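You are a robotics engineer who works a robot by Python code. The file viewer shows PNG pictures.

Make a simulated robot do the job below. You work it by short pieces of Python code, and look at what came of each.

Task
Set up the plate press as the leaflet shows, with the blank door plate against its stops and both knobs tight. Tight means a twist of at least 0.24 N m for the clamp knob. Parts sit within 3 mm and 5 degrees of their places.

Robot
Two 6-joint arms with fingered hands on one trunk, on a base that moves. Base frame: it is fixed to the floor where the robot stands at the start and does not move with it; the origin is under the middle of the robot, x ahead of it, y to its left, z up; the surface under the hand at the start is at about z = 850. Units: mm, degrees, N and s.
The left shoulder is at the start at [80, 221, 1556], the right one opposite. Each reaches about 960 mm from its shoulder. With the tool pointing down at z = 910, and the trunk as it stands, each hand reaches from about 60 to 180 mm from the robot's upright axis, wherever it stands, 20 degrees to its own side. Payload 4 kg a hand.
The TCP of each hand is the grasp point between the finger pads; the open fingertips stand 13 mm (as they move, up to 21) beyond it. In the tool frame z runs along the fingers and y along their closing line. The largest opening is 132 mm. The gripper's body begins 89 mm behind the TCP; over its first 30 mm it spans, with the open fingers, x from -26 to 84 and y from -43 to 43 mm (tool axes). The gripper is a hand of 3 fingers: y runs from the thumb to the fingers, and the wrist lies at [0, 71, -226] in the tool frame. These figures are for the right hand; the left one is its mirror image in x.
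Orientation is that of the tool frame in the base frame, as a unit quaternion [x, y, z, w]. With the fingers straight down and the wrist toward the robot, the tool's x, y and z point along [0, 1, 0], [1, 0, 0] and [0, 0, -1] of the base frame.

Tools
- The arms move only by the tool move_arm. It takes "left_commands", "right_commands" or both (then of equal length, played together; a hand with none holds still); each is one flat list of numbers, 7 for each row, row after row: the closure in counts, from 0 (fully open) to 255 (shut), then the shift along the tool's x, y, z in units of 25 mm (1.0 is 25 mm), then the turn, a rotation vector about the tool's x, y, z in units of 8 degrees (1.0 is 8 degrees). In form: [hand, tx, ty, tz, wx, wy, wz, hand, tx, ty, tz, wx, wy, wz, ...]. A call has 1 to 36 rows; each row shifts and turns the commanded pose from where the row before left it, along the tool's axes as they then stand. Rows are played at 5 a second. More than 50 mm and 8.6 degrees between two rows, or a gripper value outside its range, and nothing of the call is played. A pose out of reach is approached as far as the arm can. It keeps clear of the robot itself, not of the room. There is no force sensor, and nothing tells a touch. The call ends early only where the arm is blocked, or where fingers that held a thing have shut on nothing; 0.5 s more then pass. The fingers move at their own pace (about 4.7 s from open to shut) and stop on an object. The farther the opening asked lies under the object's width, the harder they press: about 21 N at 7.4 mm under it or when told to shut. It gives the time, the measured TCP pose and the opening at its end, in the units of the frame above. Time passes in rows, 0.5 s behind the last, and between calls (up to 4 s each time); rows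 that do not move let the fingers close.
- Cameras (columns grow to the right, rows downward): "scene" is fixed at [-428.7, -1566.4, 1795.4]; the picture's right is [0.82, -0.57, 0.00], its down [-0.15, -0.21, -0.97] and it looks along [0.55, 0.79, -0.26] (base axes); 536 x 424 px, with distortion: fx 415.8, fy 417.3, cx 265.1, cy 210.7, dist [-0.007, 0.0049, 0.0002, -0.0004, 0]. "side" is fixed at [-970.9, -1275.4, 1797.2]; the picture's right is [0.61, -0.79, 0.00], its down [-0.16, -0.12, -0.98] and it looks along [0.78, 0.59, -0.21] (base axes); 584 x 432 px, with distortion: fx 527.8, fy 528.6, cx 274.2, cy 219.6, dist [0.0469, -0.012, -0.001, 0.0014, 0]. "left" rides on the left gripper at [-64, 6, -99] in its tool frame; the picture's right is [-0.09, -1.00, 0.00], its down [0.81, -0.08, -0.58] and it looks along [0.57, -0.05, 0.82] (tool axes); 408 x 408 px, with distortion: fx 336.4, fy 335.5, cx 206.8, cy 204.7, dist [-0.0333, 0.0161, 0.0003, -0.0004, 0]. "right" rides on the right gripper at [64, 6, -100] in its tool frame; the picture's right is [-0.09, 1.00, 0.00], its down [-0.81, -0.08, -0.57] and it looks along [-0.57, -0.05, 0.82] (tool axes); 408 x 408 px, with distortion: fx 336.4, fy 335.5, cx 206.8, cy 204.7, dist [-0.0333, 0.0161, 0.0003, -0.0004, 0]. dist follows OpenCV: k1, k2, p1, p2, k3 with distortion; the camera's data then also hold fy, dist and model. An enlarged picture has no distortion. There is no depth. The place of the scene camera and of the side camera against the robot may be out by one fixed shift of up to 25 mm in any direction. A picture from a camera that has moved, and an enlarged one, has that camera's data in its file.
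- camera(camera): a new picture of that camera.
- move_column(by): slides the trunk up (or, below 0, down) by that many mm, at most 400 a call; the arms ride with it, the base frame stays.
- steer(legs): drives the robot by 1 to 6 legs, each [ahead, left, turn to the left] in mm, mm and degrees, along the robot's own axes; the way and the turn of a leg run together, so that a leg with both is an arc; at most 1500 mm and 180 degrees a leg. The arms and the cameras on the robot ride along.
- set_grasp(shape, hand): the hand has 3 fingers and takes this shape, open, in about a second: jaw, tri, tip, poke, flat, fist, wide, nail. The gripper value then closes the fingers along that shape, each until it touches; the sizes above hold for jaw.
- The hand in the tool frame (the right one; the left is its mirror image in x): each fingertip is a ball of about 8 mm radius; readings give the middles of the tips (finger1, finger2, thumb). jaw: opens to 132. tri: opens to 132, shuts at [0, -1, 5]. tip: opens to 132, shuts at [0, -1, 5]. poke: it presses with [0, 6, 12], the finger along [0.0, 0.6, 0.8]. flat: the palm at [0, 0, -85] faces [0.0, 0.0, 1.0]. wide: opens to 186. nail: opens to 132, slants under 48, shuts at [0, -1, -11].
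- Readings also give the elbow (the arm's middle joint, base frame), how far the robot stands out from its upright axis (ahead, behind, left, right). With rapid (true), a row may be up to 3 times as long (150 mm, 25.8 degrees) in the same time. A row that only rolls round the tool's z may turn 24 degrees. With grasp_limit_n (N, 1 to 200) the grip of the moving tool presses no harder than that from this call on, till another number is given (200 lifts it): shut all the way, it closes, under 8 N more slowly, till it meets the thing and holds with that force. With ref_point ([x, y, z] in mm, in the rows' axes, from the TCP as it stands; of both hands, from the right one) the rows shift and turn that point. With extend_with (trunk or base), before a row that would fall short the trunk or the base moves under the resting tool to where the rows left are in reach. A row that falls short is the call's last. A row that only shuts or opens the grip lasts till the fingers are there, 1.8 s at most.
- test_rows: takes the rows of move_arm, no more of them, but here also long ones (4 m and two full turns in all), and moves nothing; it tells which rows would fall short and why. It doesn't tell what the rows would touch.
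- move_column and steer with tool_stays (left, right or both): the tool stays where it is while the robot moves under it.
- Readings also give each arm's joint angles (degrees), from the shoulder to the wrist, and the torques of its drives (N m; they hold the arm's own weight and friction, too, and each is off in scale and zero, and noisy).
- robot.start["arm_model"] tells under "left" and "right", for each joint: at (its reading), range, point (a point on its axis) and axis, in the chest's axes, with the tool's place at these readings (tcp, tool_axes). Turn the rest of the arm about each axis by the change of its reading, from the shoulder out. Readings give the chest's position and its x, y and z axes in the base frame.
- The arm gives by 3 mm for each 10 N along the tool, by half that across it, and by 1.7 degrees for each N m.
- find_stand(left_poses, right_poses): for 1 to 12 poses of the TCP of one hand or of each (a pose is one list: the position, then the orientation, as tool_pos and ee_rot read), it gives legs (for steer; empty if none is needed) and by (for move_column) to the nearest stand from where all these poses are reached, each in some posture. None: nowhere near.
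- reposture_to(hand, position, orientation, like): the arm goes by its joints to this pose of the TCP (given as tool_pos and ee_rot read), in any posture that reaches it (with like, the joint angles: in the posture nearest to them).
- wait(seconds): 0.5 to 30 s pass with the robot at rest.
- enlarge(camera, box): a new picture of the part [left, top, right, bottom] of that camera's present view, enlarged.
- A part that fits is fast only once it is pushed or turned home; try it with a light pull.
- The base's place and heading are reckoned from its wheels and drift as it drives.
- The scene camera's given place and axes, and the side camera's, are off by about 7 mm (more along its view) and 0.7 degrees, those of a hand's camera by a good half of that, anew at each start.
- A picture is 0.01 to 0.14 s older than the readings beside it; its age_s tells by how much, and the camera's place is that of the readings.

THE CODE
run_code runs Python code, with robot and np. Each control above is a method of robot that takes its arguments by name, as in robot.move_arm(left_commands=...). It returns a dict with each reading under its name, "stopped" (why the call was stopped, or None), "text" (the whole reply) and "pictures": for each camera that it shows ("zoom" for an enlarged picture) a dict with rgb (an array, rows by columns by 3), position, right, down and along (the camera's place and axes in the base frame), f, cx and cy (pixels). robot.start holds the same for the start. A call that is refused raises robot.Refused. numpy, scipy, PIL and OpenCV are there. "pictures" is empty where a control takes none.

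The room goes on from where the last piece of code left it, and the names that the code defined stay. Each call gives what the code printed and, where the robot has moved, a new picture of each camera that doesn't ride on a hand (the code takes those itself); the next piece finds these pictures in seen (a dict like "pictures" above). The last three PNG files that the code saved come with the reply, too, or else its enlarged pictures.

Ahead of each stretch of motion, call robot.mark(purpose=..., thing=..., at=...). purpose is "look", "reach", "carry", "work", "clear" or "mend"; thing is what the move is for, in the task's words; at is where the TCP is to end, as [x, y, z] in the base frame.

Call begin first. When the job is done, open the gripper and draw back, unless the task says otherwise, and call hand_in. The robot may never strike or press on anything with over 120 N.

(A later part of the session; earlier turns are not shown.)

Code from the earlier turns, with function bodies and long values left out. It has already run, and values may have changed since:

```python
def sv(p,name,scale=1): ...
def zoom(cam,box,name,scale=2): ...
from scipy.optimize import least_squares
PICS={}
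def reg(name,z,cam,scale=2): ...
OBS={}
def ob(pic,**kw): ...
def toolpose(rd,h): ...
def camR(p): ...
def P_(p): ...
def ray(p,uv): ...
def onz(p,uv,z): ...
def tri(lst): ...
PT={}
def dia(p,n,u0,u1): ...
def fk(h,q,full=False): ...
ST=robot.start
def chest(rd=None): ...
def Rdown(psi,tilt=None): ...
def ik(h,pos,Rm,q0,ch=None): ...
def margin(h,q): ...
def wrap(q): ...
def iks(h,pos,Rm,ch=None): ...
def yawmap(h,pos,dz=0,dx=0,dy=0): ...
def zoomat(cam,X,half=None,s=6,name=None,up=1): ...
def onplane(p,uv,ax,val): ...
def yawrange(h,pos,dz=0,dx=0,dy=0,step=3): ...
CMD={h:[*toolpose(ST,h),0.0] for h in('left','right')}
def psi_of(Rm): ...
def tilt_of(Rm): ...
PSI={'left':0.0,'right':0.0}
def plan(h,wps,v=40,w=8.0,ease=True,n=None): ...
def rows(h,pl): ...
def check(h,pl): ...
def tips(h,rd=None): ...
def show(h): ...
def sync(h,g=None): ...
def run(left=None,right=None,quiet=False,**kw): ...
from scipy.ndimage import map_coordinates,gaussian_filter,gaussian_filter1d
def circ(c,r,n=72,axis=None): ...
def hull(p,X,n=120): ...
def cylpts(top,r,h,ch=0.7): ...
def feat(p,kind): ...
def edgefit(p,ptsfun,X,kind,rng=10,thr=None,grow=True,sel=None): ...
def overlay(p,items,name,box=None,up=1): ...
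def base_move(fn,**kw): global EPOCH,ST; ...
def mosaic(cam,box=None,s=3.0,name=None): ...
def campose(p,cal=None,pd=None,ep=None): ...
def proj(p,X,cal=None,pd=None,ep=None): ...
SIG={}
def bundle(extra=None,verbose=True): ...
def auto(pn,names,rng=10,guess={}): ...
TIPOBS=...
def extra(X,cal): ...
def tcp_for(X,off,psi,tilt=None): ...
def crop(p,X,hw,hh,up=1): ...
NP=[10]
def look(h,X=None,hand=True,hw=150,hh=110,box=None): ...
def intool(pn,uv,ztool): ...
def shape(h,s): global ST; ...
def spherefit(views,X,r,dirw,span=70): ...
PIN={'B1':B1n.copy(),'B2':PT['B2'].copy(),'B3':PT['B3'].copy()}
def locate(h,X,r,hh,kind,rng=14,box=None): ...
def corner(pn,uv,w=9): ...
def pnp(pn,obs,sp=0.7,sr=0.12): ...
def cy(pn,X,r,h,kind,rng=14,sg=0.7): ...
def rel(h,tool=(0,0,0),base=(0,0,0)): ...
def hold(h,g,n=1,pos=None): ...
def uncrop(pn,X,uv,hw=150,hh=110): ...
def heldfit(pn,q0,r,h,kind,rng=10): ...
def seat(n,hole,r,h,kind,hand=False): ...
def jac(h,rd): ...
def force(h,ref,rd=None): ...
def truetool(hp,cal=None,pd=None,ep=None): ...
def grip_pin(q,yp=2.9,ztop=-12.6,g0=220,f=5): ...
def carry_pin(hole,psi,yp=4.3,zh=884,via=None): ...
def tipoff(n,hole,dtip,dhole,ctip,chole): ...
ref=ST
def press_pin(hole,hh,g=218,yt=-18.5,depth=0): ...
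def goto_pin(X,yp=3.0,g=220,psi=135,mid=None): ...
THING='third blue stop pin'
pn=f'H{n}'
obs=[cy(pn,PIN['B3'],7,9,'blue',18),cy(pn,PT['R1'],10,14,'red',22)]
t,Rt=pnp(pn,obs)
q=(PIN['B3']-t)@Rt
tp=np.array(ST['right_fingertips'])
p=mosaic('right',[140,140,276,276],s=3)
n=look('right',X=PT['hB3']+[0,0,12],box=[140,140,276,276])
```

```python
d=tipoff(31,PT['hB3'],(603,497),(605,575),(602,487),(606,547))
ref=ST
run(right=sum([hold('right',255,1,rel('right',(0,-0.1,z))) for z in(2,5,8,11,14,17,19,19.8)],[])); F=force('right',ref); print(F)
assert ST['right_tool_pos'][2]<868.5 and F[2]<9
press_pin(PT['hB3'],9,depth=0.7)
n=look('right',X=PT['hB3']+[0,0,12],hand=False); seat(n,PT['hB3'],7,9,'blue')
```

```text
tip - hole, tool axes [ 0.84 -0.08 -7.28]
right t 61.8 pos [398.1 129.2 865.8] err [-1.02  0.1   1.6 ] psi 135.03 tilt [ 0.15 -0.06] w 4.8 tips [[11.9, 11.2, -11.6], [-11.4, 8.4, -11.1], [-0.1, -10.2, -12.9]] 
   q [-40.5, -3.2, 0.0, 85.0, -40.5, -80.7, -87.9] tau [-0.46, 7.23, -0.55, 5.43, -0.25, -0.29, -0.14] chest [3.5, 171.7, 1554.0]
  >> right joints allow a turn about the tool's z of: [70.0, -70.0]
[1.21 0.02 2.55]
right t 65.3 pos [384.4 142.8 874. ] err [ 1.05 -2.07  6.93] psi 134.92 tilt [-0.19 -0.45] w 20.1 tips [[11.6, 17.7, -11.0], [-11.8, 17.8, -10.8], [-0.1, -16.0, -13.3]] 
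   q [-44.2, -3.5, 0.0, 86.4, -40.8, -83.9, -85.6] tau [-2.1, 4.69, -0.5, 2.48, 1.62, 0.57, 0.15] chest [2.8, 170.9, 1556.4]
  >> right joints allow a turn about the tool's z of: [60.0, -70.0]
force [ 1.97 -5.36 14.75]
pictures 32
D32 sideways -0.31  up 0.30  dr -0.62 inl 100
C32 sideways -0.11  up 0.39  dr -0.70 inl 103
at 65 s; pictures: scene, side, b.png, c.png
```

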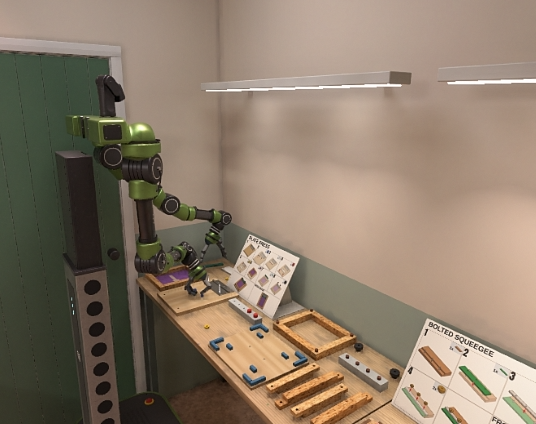

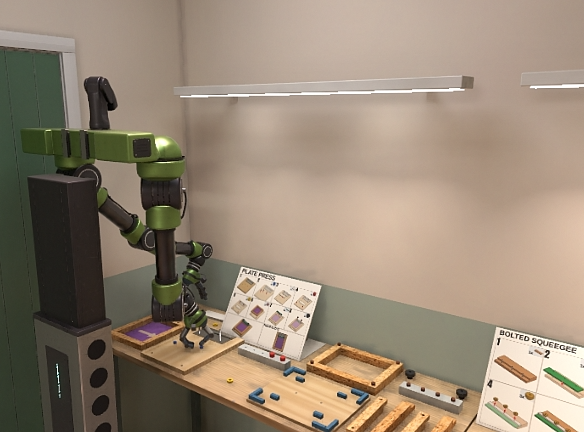

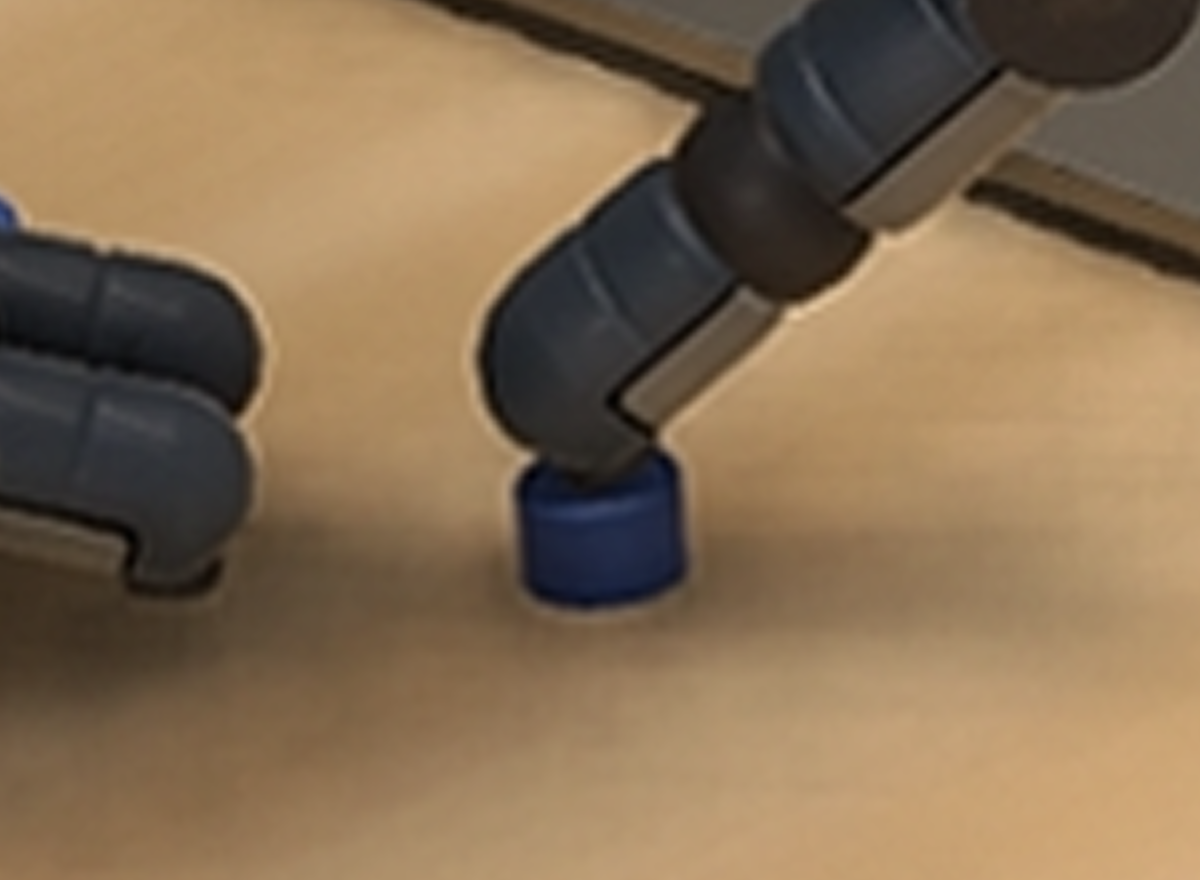

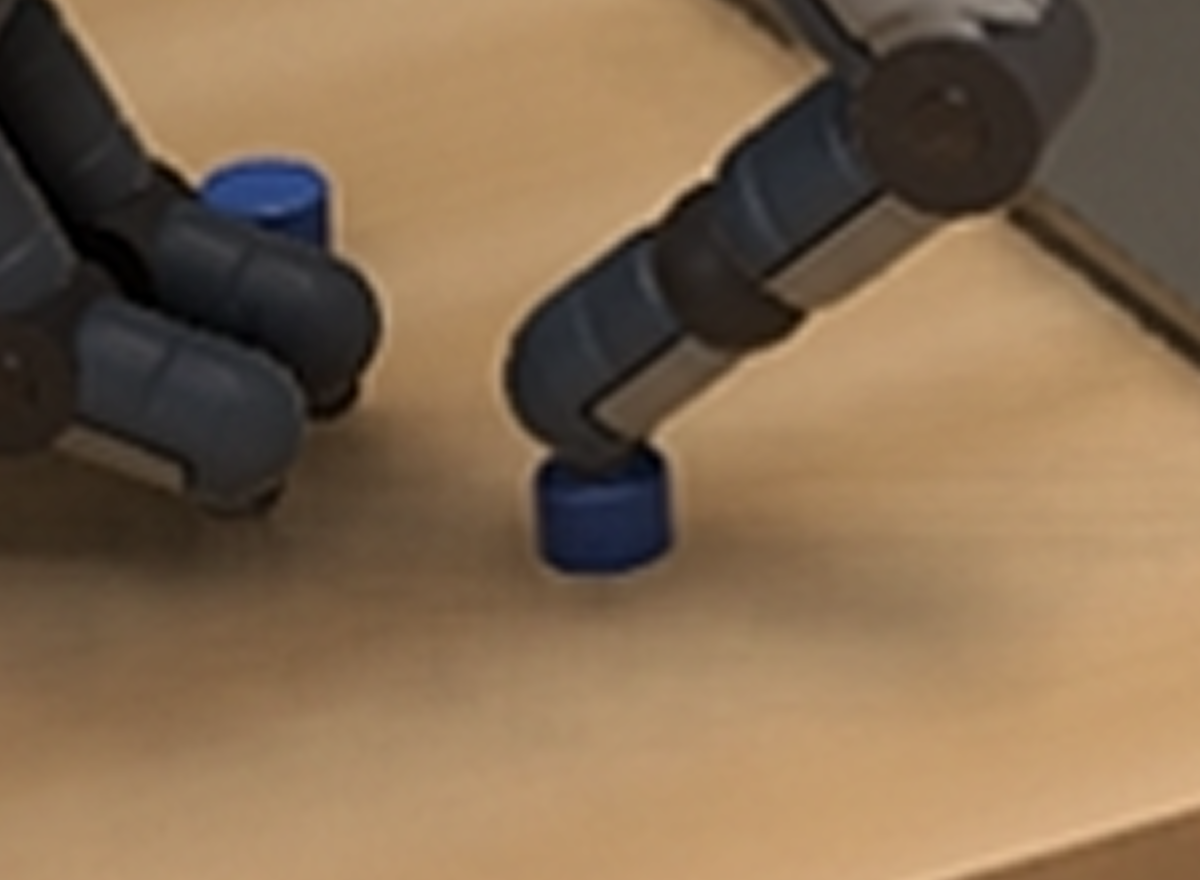

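```python
for k in ['pNL','bH1','bH2','fH1','fH2','fFR','fFRb','fFL','w1','w2','s1b','s1t','s2b','bNRb','hd1b','hR1','hR2']: print(k,PT[k])
zp=PT['pNL'][2]
c=[onz('L0',u,zp) for u in [(361,946),(165,943),(285,506)]]; print(c,np.linalg.norm(c[1]-c[0]),np.linalg.norm(c[2]-c[0]))
e=c[0]-c[2]; ang=np.degrees(np.arctan2(e[1],e[0]))-90; PLC=(c[1]+c[2])/2; print(PLC,ang)
for dz in(-70,-90,-110):
    print(dz)
    for k,v in [('plate',[PLC[0],PLC[1],863]),('pl_end',[362,172,880]),('pl_up',[355,165,950]),('w1',[620,272,847]),('s1',[483,231,935]),('fr',[388,349,872]),('fr_end',[367,76,950]),('bar',[626,496,847]),('bar_end',[483,171,930])]: print(' L',k,yawrange('left',v,dz,0,171,step=2))
    for k,v in [('R2',[490,-201,877]),('hR1',[251,257,890]),('hR2',[250,86,890]),('w2',[293,-115,847]),('s2',[483,111,935])]: print(' R',k,yawrange('right',v,dz,0,171,step=4))
```

```text
pNL [658.75 404.79 861.67]
bH1 [568.1  508.35 857.86]
bH2 [685.76 481.31 857.85]
fH1 [504.52 507.56 873.6 ]
fH2 [505.76 386.66 873.62]
fFR [519.29 336.42 873.86]
fFRb [519.54 337.76 850.31]
fFL [517.25 557.45 873.76]
w1 [620.61 271.91 858.04]
w2 [ 293.99 -114.19  858.05]
s1b [484.41 232.14 872.41]
s1t [484.18 231.59 922.68]
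s2b [483.28 110.62 873.46]
bNRb [226.28  48.01 850.12]
hd1b [471.04   4.98 850.32]
hR1 [250.95 257.81 867.72]
hR2 [249.98  87.25 867.76]
[array([658.74, 405.01, 861.67]), array([713.16, 408.32, 861.67]), array([666.71, 264.11, 861.67])] 54.52216705958384 141.12246070296771
[689.94 336.21 861.67] 3.2361267872912123
-70
 L plate [(98, 168), (182, 252)]
 L pl_end [(34, 134), (150, 250)]
 L pl_up [(48, 132), (150, 234)]
 L w1 [(50, 160), (174, 286)]
 L s1 [(56, 150), (168, 260)]
 L fr [(64, 164), (180, 280)]
 L fr_end [(34, 124), (142, 230)]
 L bar [(76, 184), (198, 306)]
 L bar_end [(46, 142), (160, 256)]
 R R2 [(44, 152), (168, 276)]
 R hR1 [(136, 232), (248, 344)]
 R hR2 [(116, 212), (224, 320)]
 R w2 [(52, 156), (168, 276)]
 R s2 [(100, 192), (212, 304)]
-90
 L plate [(88, 168), (182, 262)]
 L pl_end [(38, 134), (150, 246)]
 L pl_up [(52, 132), (150, 230)]
 L w1 [(34, 160), (176, 300)]
 L s1 [(60, 148), (168, 256)]
 L fr [(68, 164), (180, 276)]
 L fr_end [(38, 122), (142, 226)]
 L bar [(62, 184), (198, 320)]
 L bar_end [(50, 142), (160, 252)]
 R R2 [(48, 152), (168, 268)]
 R hR1 [(140, 232), (248, 340)]
 R hR2 [(120, 212), (224, 316)]
 R w2 [(56, 156), (168, 272)]
 R s2 [(104, 192), (212, 296)]
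-110
 L plate [(78, 166), (182, 272)]
 L pl_end [(42, 134), (150, 242)]
 L pl_up [(56, 130), (150, 226)]
 L w1 [(16, 160), (176, 318)]
 L s1 [(64, 148), (168, 252)]
 L fr [(72, 164), (180, 272)]
 L fr_end [(42, 122), (142, 222)]
 L bar [(44, 182), (198, 338)]
 L bar_end [(54, 142), (160, 248)]
 R R2 [(56, 152), (168, 264)]
 R hR1 [(144, 232), (252, 336)]
 R hR2 [(124, 212), (228, 312)]
 R w2 [(60, 156), (172, 264)]
 R s2 [(108, 192), (212, 292)]
at 65 s; pictures: none, as the robot has not moved
```

```python
sync('left',0); print(CMD['left'][0])
P0=CMD['left'][0].copy()
plL=plan('left',[(P0+[2,0,-1],-30,15,[0,-4,0]),([620,375,960],-90,60,[0,0,0]),([672,338,985],-170,120)])
check('left',plL)
P1=CMD['right'][0].copy(); T=tcp_for(PT['R1'],[0,2.5,0],135)
plR=plan('right',[(P1+[0,0,25],135,218),([420,-20,975],135,210),([T[0]-4,T[1]+3,995],135,200)],v=30)
check('right',plR)
```

```text
[600.3 392.  942.7]
left rows 24 margins [ 1  1  1  2  3  5  7  9 11 13 16 19 23 27 31 35 39 43 47 41 32 23 16 13] q end [  -7.35   23.68    0.     69.5   -13.4   -55.32 -158.89]
every row is in reach
right rows 15 margins [31 28 27 27 28 30 32 34 35 35 36 37 34 31 30] q end [   8.18   -2.43    0.    105.34  -24.12  -70.84 -141.72]
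every row is in reach
at 65 s; pictures: scene, side
```

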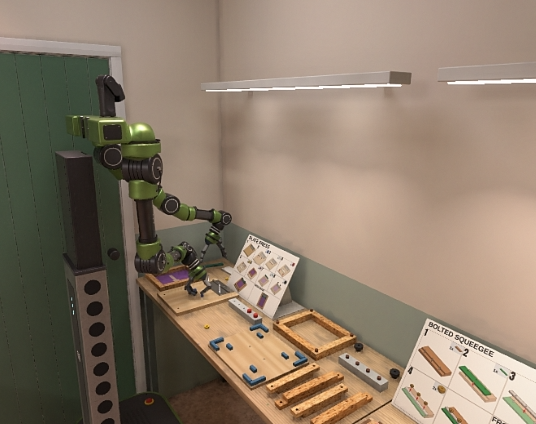

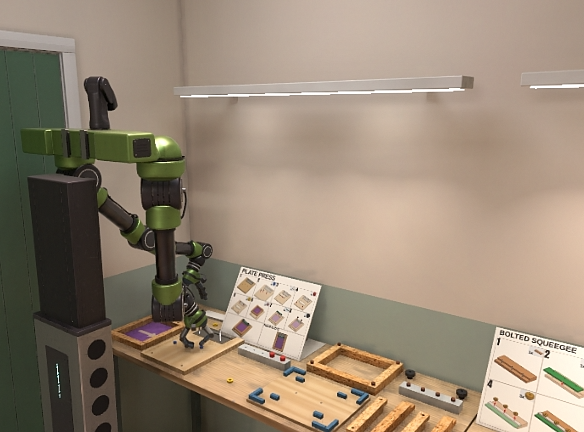

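```python
robot.mark(purpose='reach',thing='blank door plate',at=[690,336,863])
run(left=plL,right=plR)
mosaic('left',s=3,name='L2')
rd=base_move(robot.move_column,by=-70)
n=look('left',X=[680,336,895],hw=200,hh=150)
for k in('hB1','hB2','hB3'):
    zoomat('side',PT[k],up=2,name='D900'); zoomat('scene',PT[k],up=2,name='C900'); seat(900,PT[k],7,9,'blue')
```

```text
left t 71.3 pos [670.  339.1 985.3] err [-2.   1.1  0.3] psi -169.70 tilt [ 0.1  -0.23] w 69.9 tips [[-12.1, 43.0, 4.8], [12.0, 43.4, 4.8], [0.1, -44.3, 3.6]] 
   q [-7.2, 22.4, 0.0, 72.0, -13.4, -56.1, -159.1] tau [-2.02, 12.4, 1.08, 6.12, -0.22, 0.34, -0.31] chest [3.8, 169.2, 1554.3]
right t 71.3 pos [ 489.5 -150.2  995.7] err [0.93 0.16 0.7 ] psi 134.92 tilt [0.11 0.04] w 26.0 tips [[12.4, 22.1, -10.4], [-12.2, 21.4, -11.1], [-0.1, -22.7, -11.4]] 
   q [8.3, -3.1, 0.0, 106.6, -23.8, -71.1, -142.0] tau [0.03, 9.17, -0.52, 7.63, -0.42, 0.2, -0.09] chest [3.8, 169.2, 1554.3]
  >> left joints allow a turn about the tool's z of: [10.0, -100.0]
  >> right joints allow a turn about the tool's z of: [70.0, -20.0]
time: 72.9
left_tool_pos: [670.3, 339.3, 916.6]
left_ee_rot: [0.768, -0.641, 0.001, -0.002]
left_gripper_width: 69.9
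left_shape: jaw
left_fingertips: [[-12.1, 43.0, 4.8], [12.0, 43.4, 4.8], [0.1, -44.3, 3.6]]
left_joint angles: [-7.2, 22.5, 0.0, 72.0, -13.3, -56.2, -159.1]
left_joint torques: [-1.58, 13.56, 1.41, 5.67, -0.18, 0.42, -0.23]
left_elbow: [257.0, 373.2, 1154.2]
right_tool_pos: [489.2, -150.9, 924.9]
right_ee_rot: [-0.382, 0.924, 0.001, 0.0]
right_gripper_width: 26.0
right_shape: nail
right_fingertips: [[12.4, 22.1, -10.4], [-12.2, 21.4, -11.1], [-0.1, -22.7, -11.4]]
right_joint angles: [8.4, -3.1, 0.0, 106.6, -23.8, -71.1, -142.0]
right_joint torques: [-0.43, 9.74, -0.57, 7.24, -0.51, 0.33, -0.05]
right_elbow: [97.0, -54.4, 1106.5]
trunk travel left (down, up): [-738.0, 102.0]
robot x, y, heading: [2.6, 170.5, -0.1]
stands out: [746.0, 290.0, 301.0, 388.0]
chest position: [5.3, 170.3, 1485.9]
chest axes: [[1.0, 0.0016, -0.0023], [-0.0016, 1.0, 0.0003], [0.0023, -0.0003, 1.0]]
pictures 33
D900 sideways -0.77  up 0.56  dr 1.44 inl 49
C900 sideways -0.05  up 0.20  dr -0.39 inl 121
D900 sideways 0.07  up 0.07  dr -0.68 inl 68
C900 sideways 0.04  up 0.24  dr -0.49 inl 121
D900 sideways -0.14  up 0.35  dr -0.43 inl 121
C900 sideways -0.13  up 0.21  dr -0.47 inl 121
at 73 s; pictures: scene, side, a.png, b.png, c.png
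```

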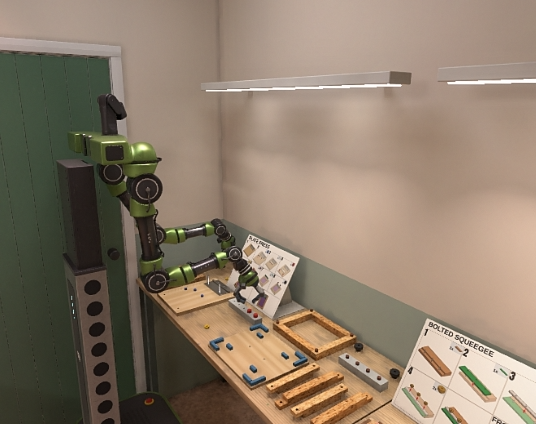

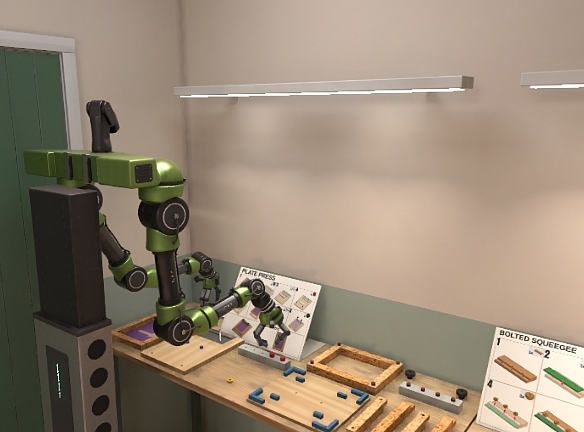

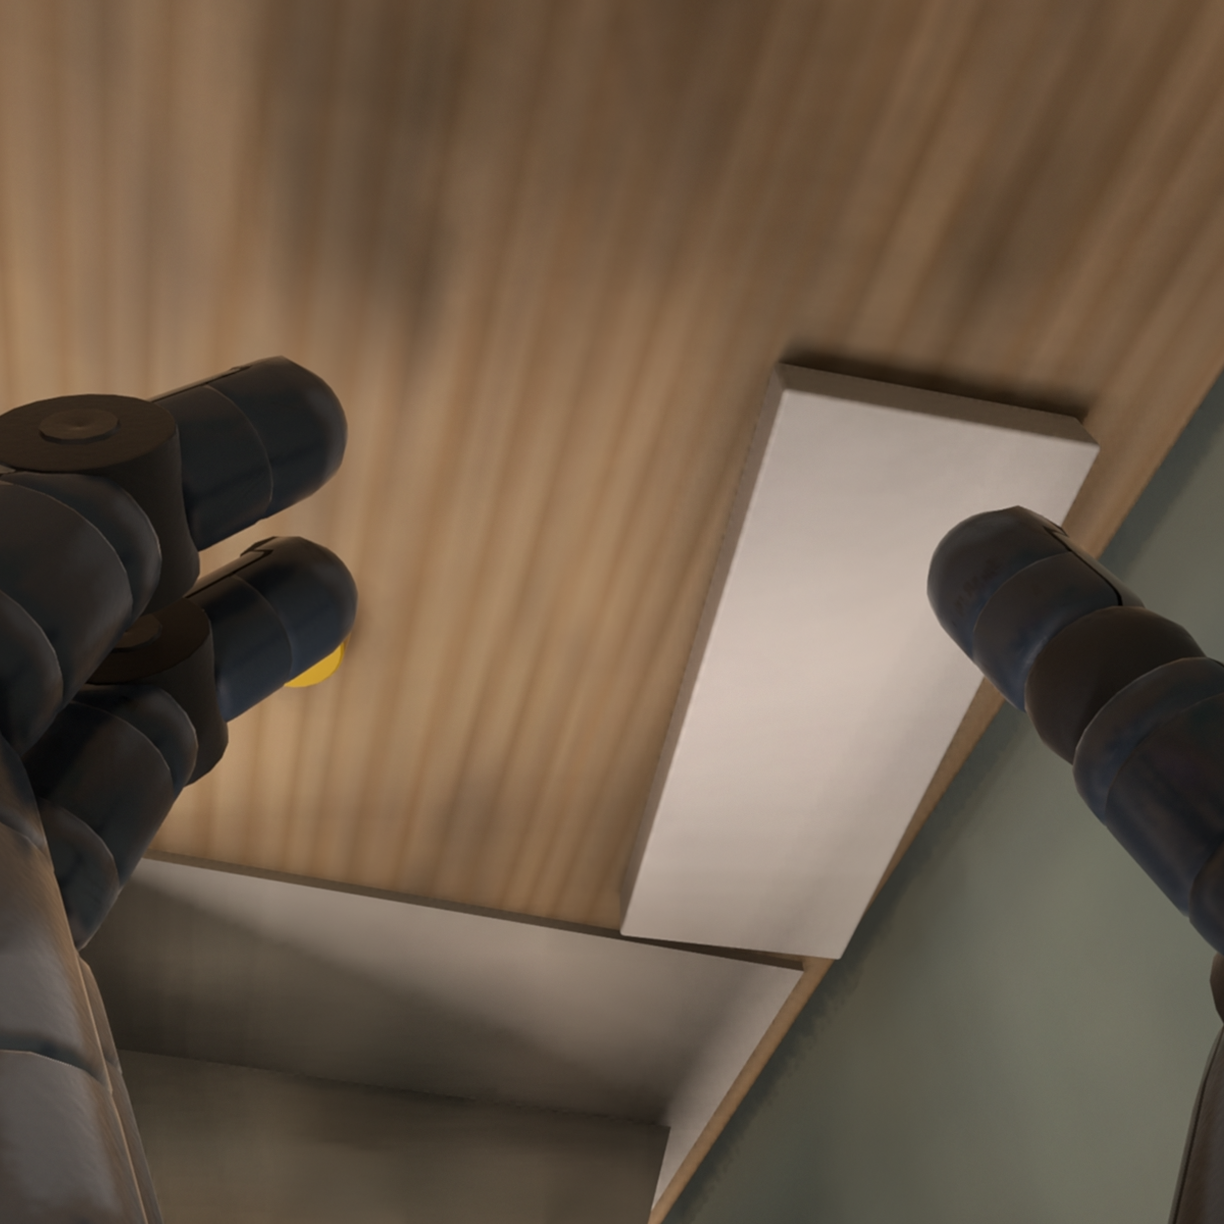

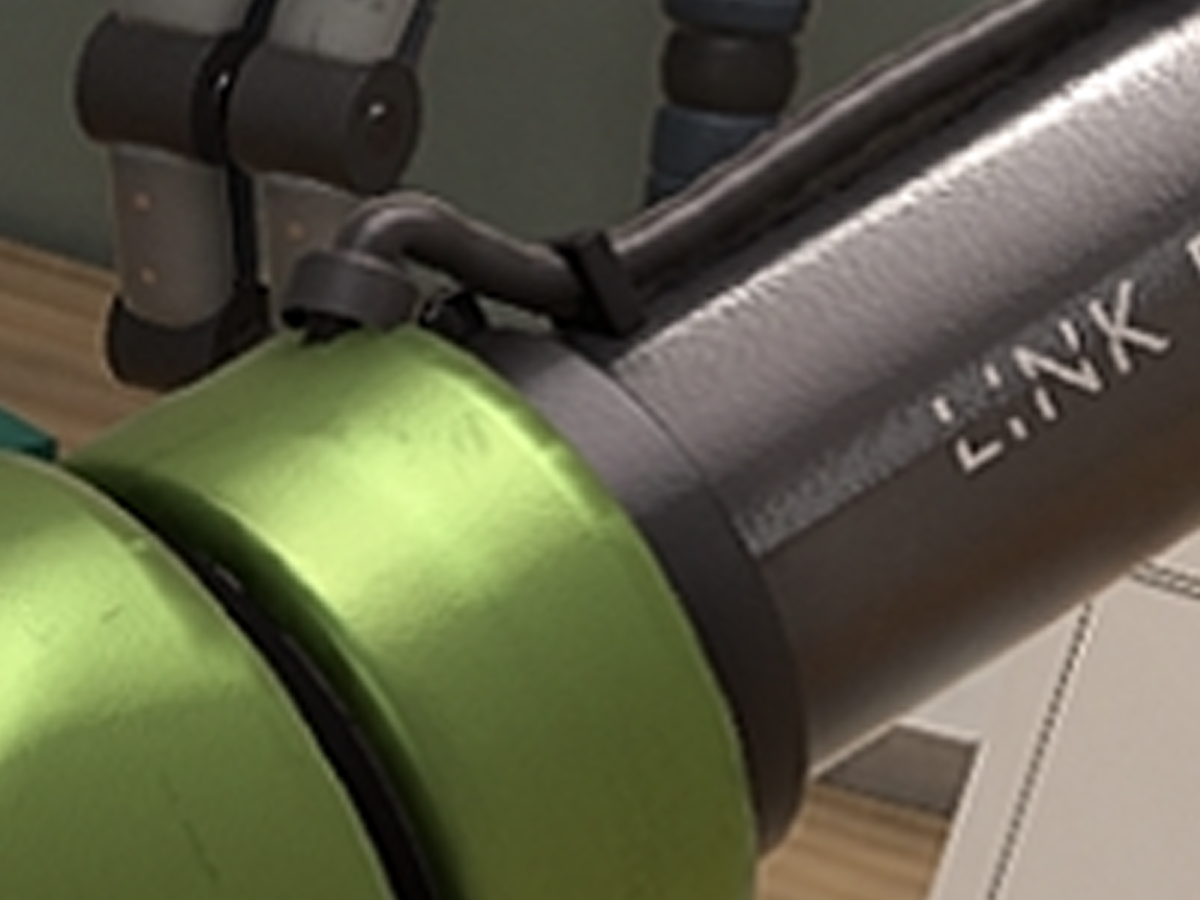

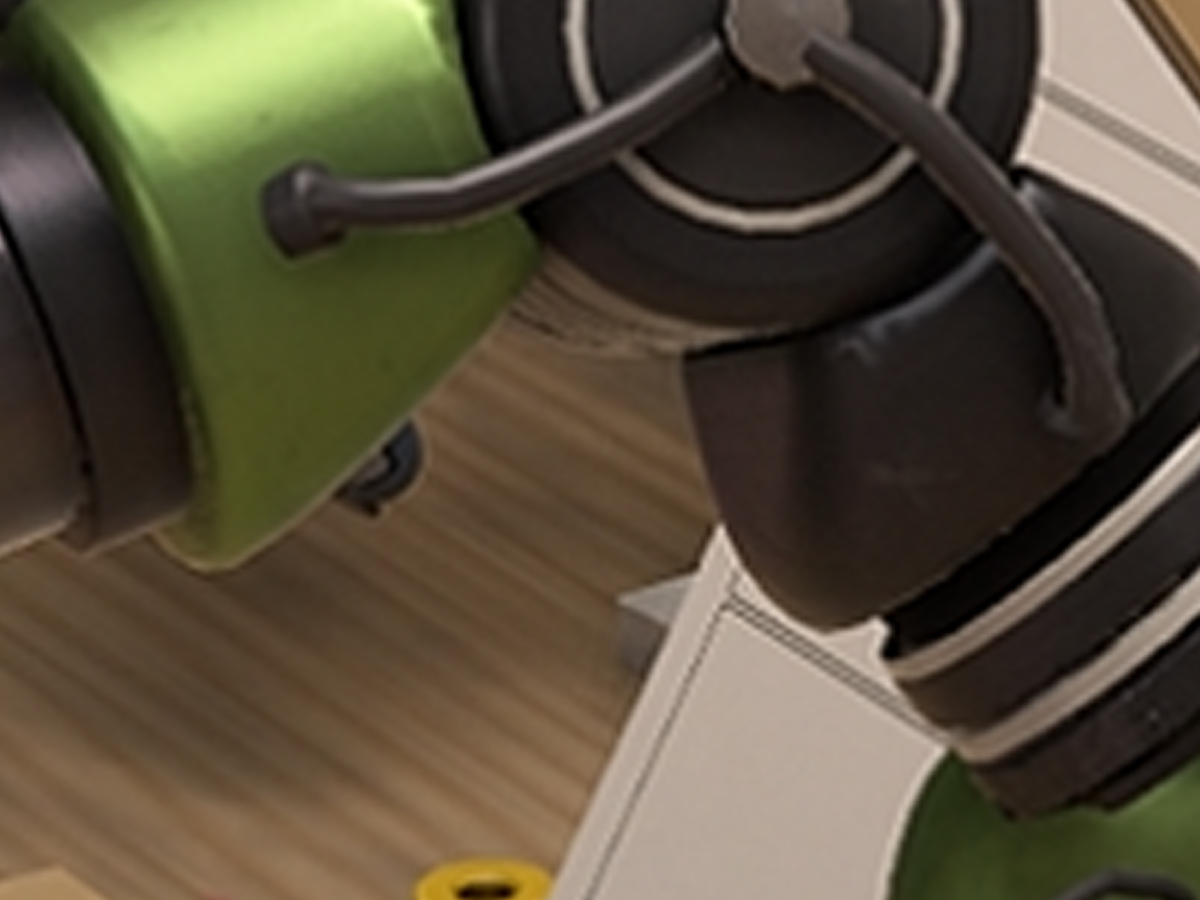

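```python
sv(PICS['L2'],'a.png')
```

```text
at 73 s; pictures: a.png
```

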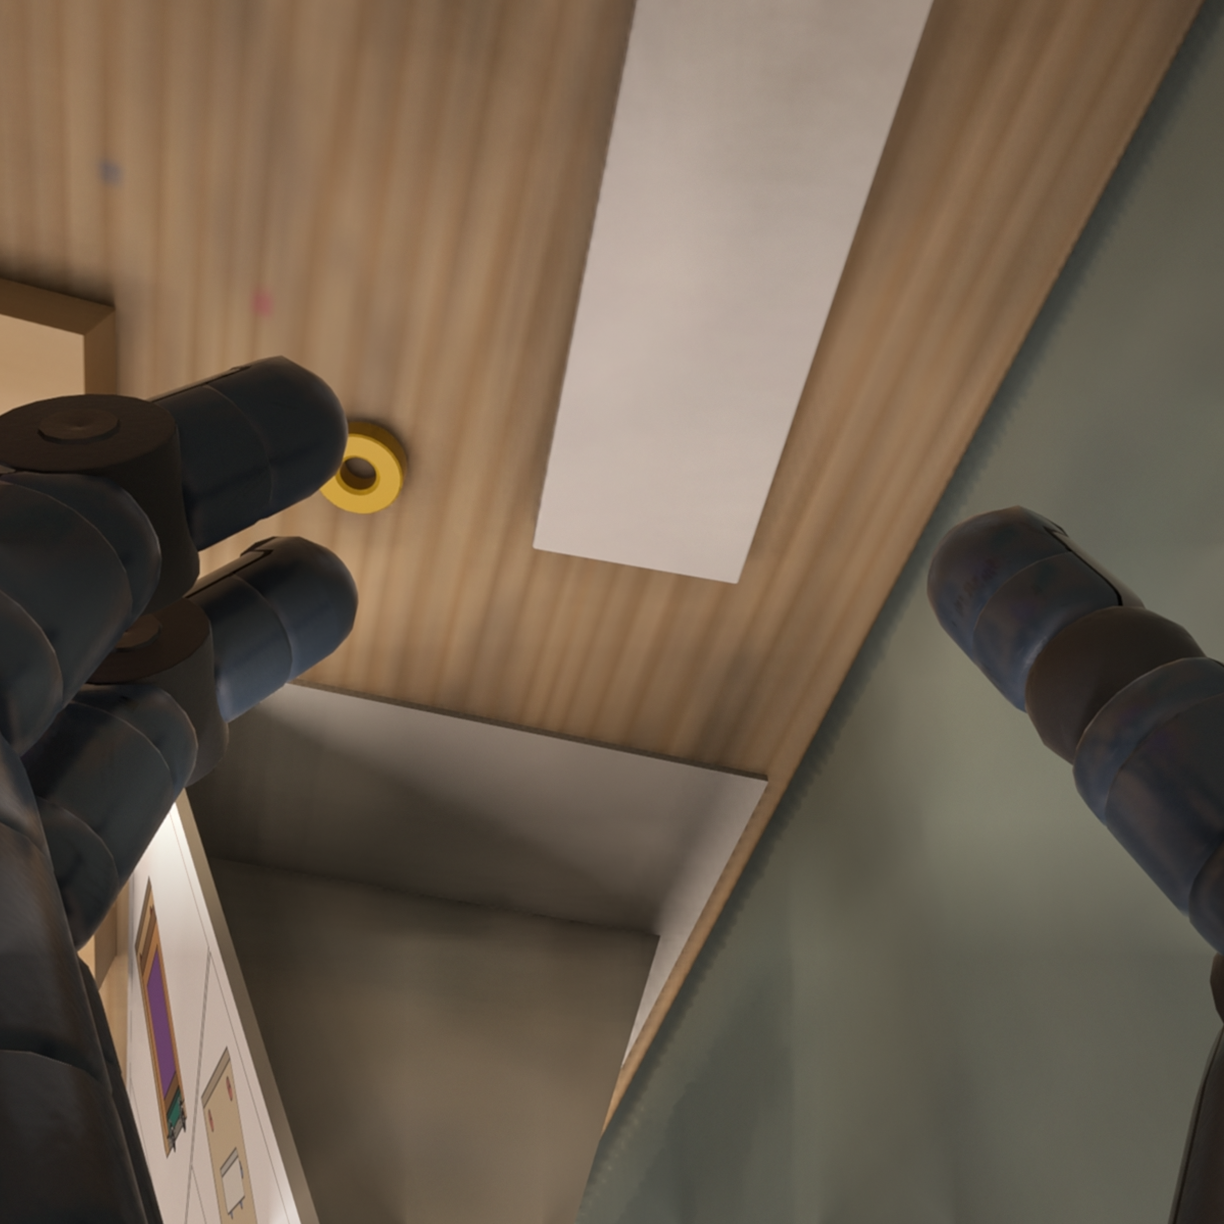

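```python
ob('H33',pNL=(786,388),pFL=(1099,447),pNR=(621,933),pFR=(838,959),ft=(803,971))
ob('L2',pNR=(534,547),pFR=(738,583),bFL=(84,335),ft=(767,782),dot1=(262,301),dot2=(108,171))
ob('L0',pNR=(285,506),dot1=(630,661),dot2=(753,733))
auto('L2',['w1'],guess={'w1':(358,474)})
def tipray(pn,i,sp):
    p=PICS[pn]; h=p['cam']; t,Rt=truetool(pn); X=t+Rt@np.array(p['st'][h+'_fingertips'][i]); r=7.7 if i<2 else 8.7; dirw=Rt[:,1]*(-1 if i<2 else 1); o,Rm=campose(p); X0=X.copy()
    for rg in(3,1.5,0.8):
        sc=p['f']/((X-o)@Rm[:,2]); V=proj(p,circ(X,r,120,axis=X-o)); c=proj(p,X); N=V-c; N/=np.linalg.norm(N,axis=1)[:,None]
        d=proj(p,X+dirw)-c; d/=np.linalg.norm(d); ang=np.degrees(np.arctan2(N[:,1]*d[0]-N[:,0]*d[1],N@d))*np.sign(d[0]); k=(ang>sp[0])&(ang<sp[1]); V,N=V[k],N[k]
        tt=np.linspace(-rg*sc,rg*sc,81); S=V[:,None]+tt[None,:,None]*N[:,None]
        I=map_coordinates(gaussian_filter(p['rgb'][...,0].astype(float),0.7),[S[...,1],S[...,0]],order=1); kk=np.gradient(I,axis=1).argmax(1)
        E=[ray(p,v+tt[k_]*n_) for v,n_,k_ in zip(V,N,kk)]
        s=least_squares(lambda x:[(np.linalg.norm(np.cross(x-o,d))-r)/0.1 for o,d in E]+[(np.linalg.norm(x-o)-np.linalg.norm(X0-o))/0.3],X,loss='cauchy'); X=s.x
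    print(pn,i,(X-t)@Rt,p['st'][h+'_fingertips'][i],np.median(np.abs(s.fun))); return proj(p,X)
for i,sp in((0,(-50,55)),(1,(-50,50)),(2,(-65,35))): TIPOBS.append(('H33','left',i,tipray('H33',i,sp),4,'H33'))
s=bundle(extra)
for k in ['pNL','pFL','pNR','pFR','bH1','bH2','fH1','fH2','w1','w2','s1b','s1t','s2b','hR1','hR2','hB1','hB2','hB3','R1','R2','dot1','dot2']: print(k,PT[k])
print('wall',onz('L2',(1200,0),850),onz('L2',(800,770),850))
```

```text
L2 w1 pred [354.   460.44] fit [356.56 475.93] 0.17 81
H33 0 [-10.29  41.67   4.27] [-12.1, 43.0, 4.8] 0.38359169641307034
H33 1 [13.07 41.85  4.49] [12.0, 43.4, 4.8] 0.38667556621113874
H33 2 [  0.92 -44.82   2.78] [0.1, -44.3, 3.6] 0.19884916521803575
cost 593.8352631432631 n 211 shift [-4.64 -9.95  2.94] EP {0: array([-0.84,  1.65,  0.02]), 1: array([0., 0., 0.])}
scene [ -1.44   0.05 -12.69   0.29   0.31  -0.34]
side [ 8.58 -1.21 -9.35 -0.09 -0.15  0.15]
left [-4.52  0.05 -2.03 -0.13  0.56  0.27]
right [ 1.58  0.66  4.1   0.26 -0.35  0.07]
H11 [-0.65  0.87  0.13  0.03 -0.13 -0.03]
H16 [-0.3   0.4  -0.33 -0.01 -0.   -0.03]
H33 [-17.77 -49.29 -25.7    0.3   -0.04   0.03]
L0 [-0.23  0.09  0.24 -0.    0.01 -0.06]
L1 [ 0.52 -0.36  0.25  0.03  0.15  0.02]
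L2 [ 0.38  0.11 -0.05 -0.17 -0.06  0.03]
R0 [-0.11  0.1  -0.19 -0.07  0.01  0.06]
R1 [-0.13 -0.3  -0.02  0.07 -0.   -0.01]
R2 [-0.49 -0.45  0.3   0.   -0.12  0.06]
  res z7 pNL [ 1.1  -2.27]
  res z7 sc1 [-1.92 -1.76]
  res L0 pFL [ 5.49 -0.77]
  res L1 pNL [-0.22 -4.4 ]
  res H33 pNL [-0.42 -2.67]
  res H33 pNR [-11.08   0.71]
  res H33 ft [ 4.36 -1.97]
  res L2 ft [-5.51 -3.12]
  res L0 pNR [-3.11 -0.31]
pNL [658.18 399.88 864.22]
pFL [710.56 403.12 863.49]
pNR [668.01 262.93 860.74]
pFR [724.54 263.99 858.01]
bH1 [568.44 504.51 859.09]
bH2 [685.23 476.9  859.08]
fH1 [505.2  503.88 875.  ]
fH2 [506.33 383.55 875.07]
w1 [620.87 269.84 858.8 ]
w2 [ 295.23 -113.89  858.8 ]
s1b [485.15 230.4  873.28]
s1t [484.94 229.85 923.3 ]
s2b [483.9  109.51 874.24]
hR1 [253.03 256.64 868.48]
hR2 [251.78  86.78 868.5 ]
hB1 [364.01 247.98 868.51]
hB2 [398.11 210.73 868.54]
hB3 [397.58 130.84 868.52]
R1 [ 490.98 -151.51  894.63]
R2 [ 490.68 -201.36  894.59]
dot1 [592.76 304.78 849.71]
dot2 [558.97 324.99 849.88]
wall [769.91 416.38 850.  ] [770.41 195.47 850.  ]
at 73 s; pictures: none, as the robot has not moved
```

```python
for k in('pNL','pFL','pNR','pFR'): del OBS[('H33',k)]
PICS['H33']['pd']=np.zeros(6)
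print(proj('H33',PT['ft']),proj('H33',PT['w1']),[proj('H33',PT[k]) for k in('pNL','pFL','pNR','pFR')])
print([onz('H33',u,862) for u in [(786,388),(1099,447),(621,933),(838,959)]])
sv(mosaic('left',s=3,name='L3'),'a.png')
sv(zoomat('scene',[640,300,880],up=2),'b.png'); sv(zoomat('side',[640,300,880],up=2),'c.png')
```

```text
[780.08 882.65] [293.27 648.5 ] [array([677.8 , -58.62]), array([1059.44,   40.58]), array([521.16, 727.91]), array([779.02, 766.83])]
[array([693.49, 347.01, 862.  ]), array([748.48, 351.19, 862.  ]), array([705.35, 205.79, 862.  ]), array([760.31, 209.7 , 862.  ])]
at 73 s; pictures: a.png, b.png, c.png
```

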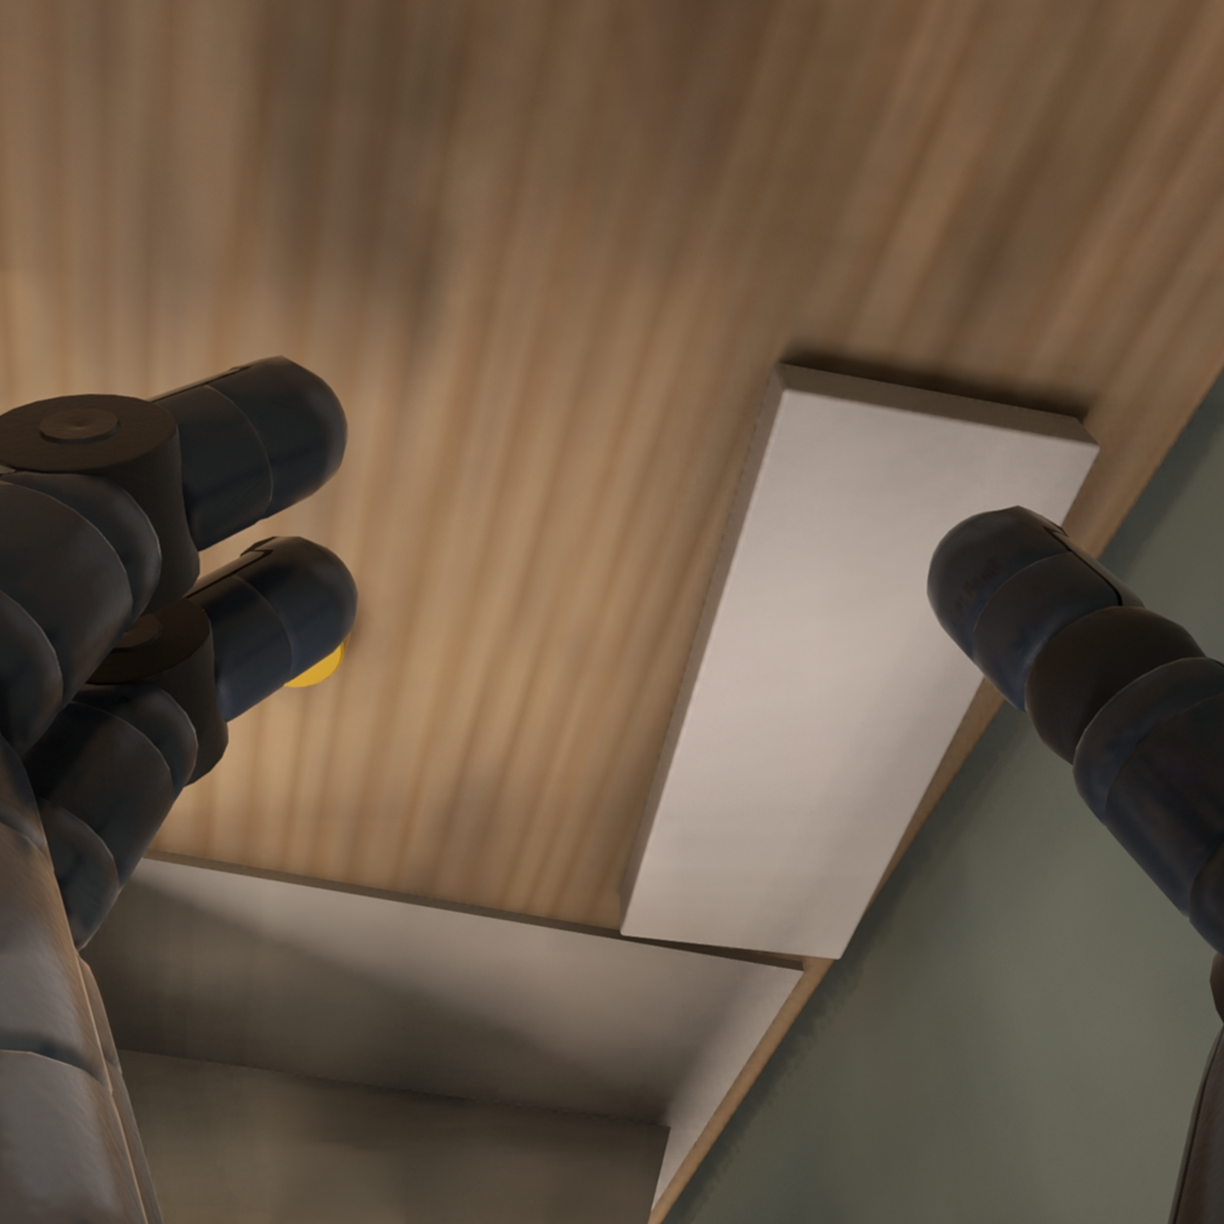

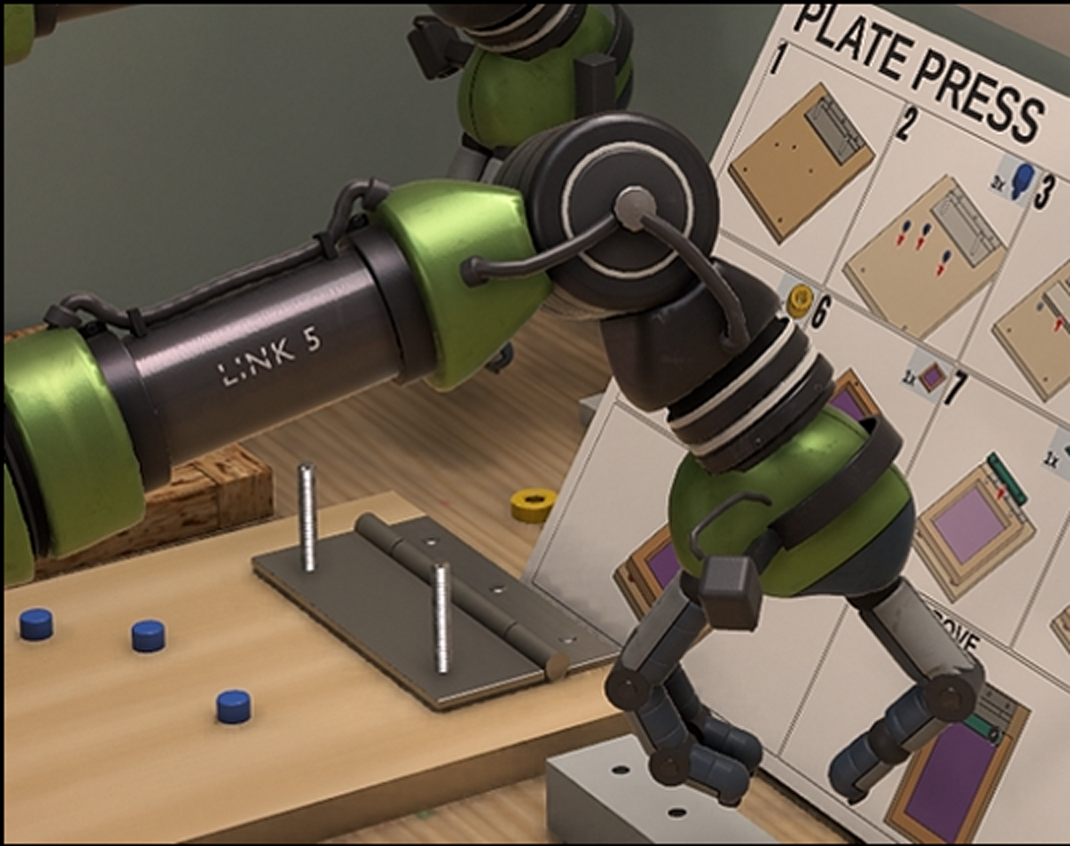

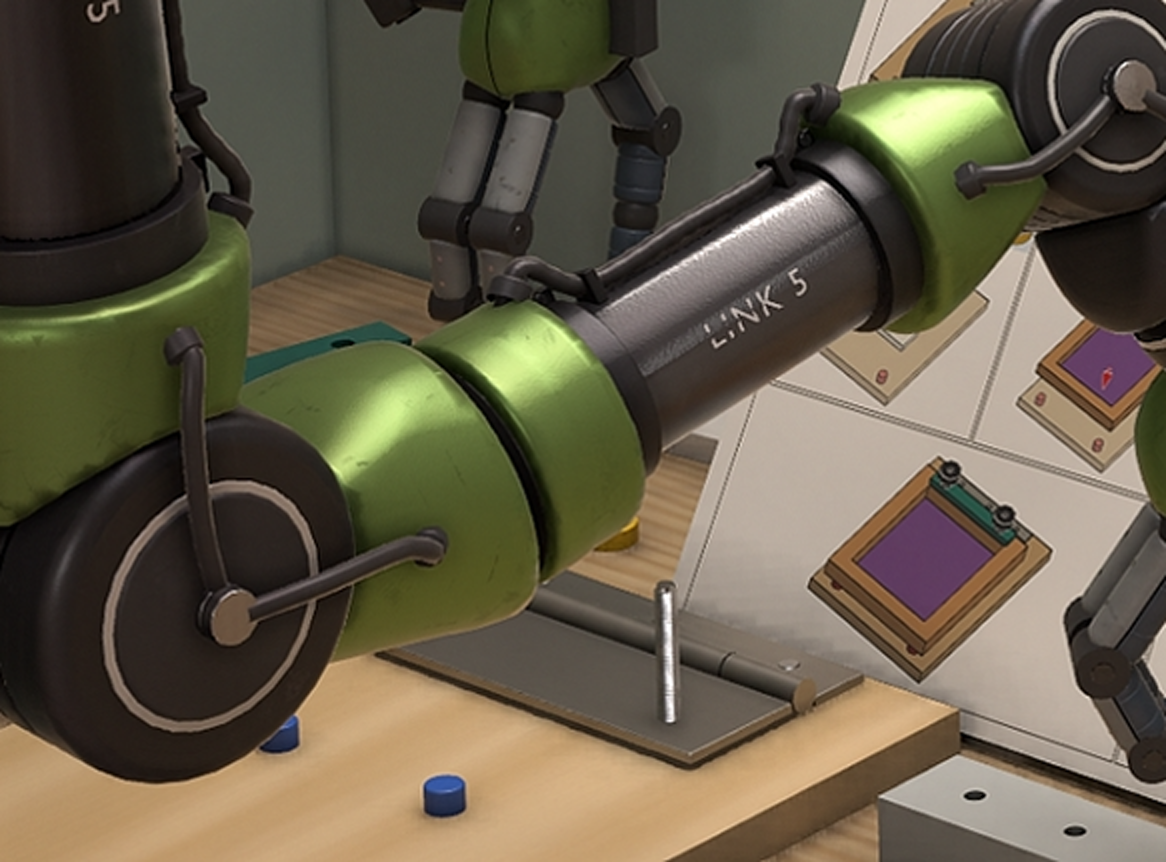

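```python
for k in('ft','pFR'): PT.pop(k,None)
uv,dr,ni,_=edgefit('H33',lambda X:cylpts(X,11,8),PT['w1'],'yellow',rng=20,grow=False,sel=lambda V,N:(N[:,0]>0)&(N[:,1]>0.25)); print(uv,ni); OBS[('H33','w1')]=uv; SIG[('H33','w1')]=2
s=bundle(extra)
for k in ['pNL','pFL','pNR','ft','bH1','bH2','fH1','fH2','w1','w2','s1b','s1t','s2b','hR1','hR2','hB1','hB2','hB3','R1','R2','dot1','dot2']: print(k,PT[k])
print('wall',onz('L2',(1200,0),850),onz('L2',(800,770),850))
c=np.array([onz('H33',u,862) for u in [(786,388),(1099,447),(621,933),(838,959)]]); print(c,c.mean(0),np.linalg.norm(c[1]-c[0]),np.linalg.norm(c[2]-c[0])); PLC=c.mean(0)
```

```text
[285.02 644.82] 25
cost 62.5590986743803 n 206 shift [-10.11 -11.18   6.01] EP {0: array([-1.31,  1.69, -0.03]), 1: array([0., 0., 0.])}
scene [ -4.68  -2.43 -18.49   0.24   0.4   -0.35]
side [  5.09  -2.8  -15.04  -0.11  -0.06   0.14]
left [-3.8   0.37 -0.81 -0.16  0.35  0.23]
right [ 1.61  0.66  3.99  0.27 -0.36  0.12]
H11 [-0.23  0.52  0.15  0.05 -0.09 -0.01]
H16 [ 0.18  0.1  -0.39  0.01  0.01 -0.02]
H33 [ 0.27 -0.04  0.2   0.01  0.05  0.03]
L0 [-0.15  0.07  0.01 -0.05 -0.03 -0.01]
L1 [ 0.37  0.05 -0.03  0.01  0.1  -0.  ]
L2 [-0.03 -0.15 -0.05  0.03 -0.    0.01]
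R0 [ 0.    0.14 -0.23 -0.1   0.05  0.04]
R1 [ 0.03 -0.23  0.02  0.07  0.04 -0.04]
R2 [-0.13 -0.62  0.21  0.03 -0.08  0.09]
  res z7 sc1 [-1.89 -1.85]
pNL [659.04 402.68 862.1 ]
pFL [714.15 408.43 860.38]
pNR [667.23 263.06 860.88]
ft [759.04 192.52 853.72]
bH1 [568.84 506.23 858.33]
bH2 [686.04 478.75 858.32]
fH1 [505.42 505.66 874.14]
fH2 [506.33 385.05 874.17]
w1 [620.61 270.24 858.56]
w2 [ 293.85 -113.78  858.56]
s1b [484.8 231.2 872.8]
s1t [484.59 230.69 922.96]
s2b [483.41 110.03 873.83]
hR1 [251.91 257.53 868.12]
hR2 [250.54  87.43 868.16]
hB1 [363.18 248.73 868.15]
hB2 [397.35 211.39 868.18]
hB3 [396.78 131.39 868.17]
R1 [ 490.31 -151.53  894.35]
R2 [ 489.97 -201.49  894.32]
dot1 [592.67 305.08 849.74]
dot2 [559.01 325.22 850.  ]
wall [768.89 416.09 850.  ] [769.03 196.85 850.  ]
[[693.99 346.43 862.  ]
 [748.52 350.54 862.  ]
 [705.59 206.01 862.  ]
 [760.12 209.97 862.  ]] [727.05 278.23 862.  ] 54.691469619346755 140.89652303988672
at 73 s; pictures: none, as the robot has not moved
```

```python
TILT=[0,6,0]
T=tcp_for([723,285,870.7],[0,-67.3,4.3],-174,TILT); print(T)
robot.mark(purpose='reach',thing='blank door plate',at=[float(x) for x in T])
pl=plan('left',[(T+[0,5,28],-174,30,TILT),(T+[0,0,4],)],v=16)
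check('left',pl)
run(left=pl+pl[-1:])
print(tips('left'))
NP[0]+=1; pn=f'H{NP[0]}'; sv(mosaic('left',s=3,name=pn),'a.png'); t,Rt=truetool(pn); print(pn,t)
```

```text
[656.88 277.97 881.97]
left rows 8 margins [13 13 13 13 13 14 15 15] q end [ -12.98   27.02    0.     60.57  -13.21  -55.93 -157.03]
every row is in reach
left t 75.3 pos [657.3 279.5 883.1] err [ 0.42  1.53 -2.87] psi -174.15 tilt [0.17 6.18] w 118.8 tips [[-11.3, 66.2, 5.5], [12.3, 66.3, 6.1], [0.0, -68.2, 5.1]] 
   q [-12.9, 26.6, 0.0, 61.4, -13.1, -56.2, -157.4] tau [-1.91, 14.9, 1.49, 4.69, -0.34, 0.45, -0.24] chest [5.4, 170.1, 1485.9]
  >> left joints allow a turn about the tool's z of: [10.0, -70.0]
[[590.09 284.   884.86]
 [592.31 260.52 883.94]
 [724.2  286.47 870.75]]
H34 [655.84 279.45 884.34]
at 75 s; pictures: scene, side, a.png
```

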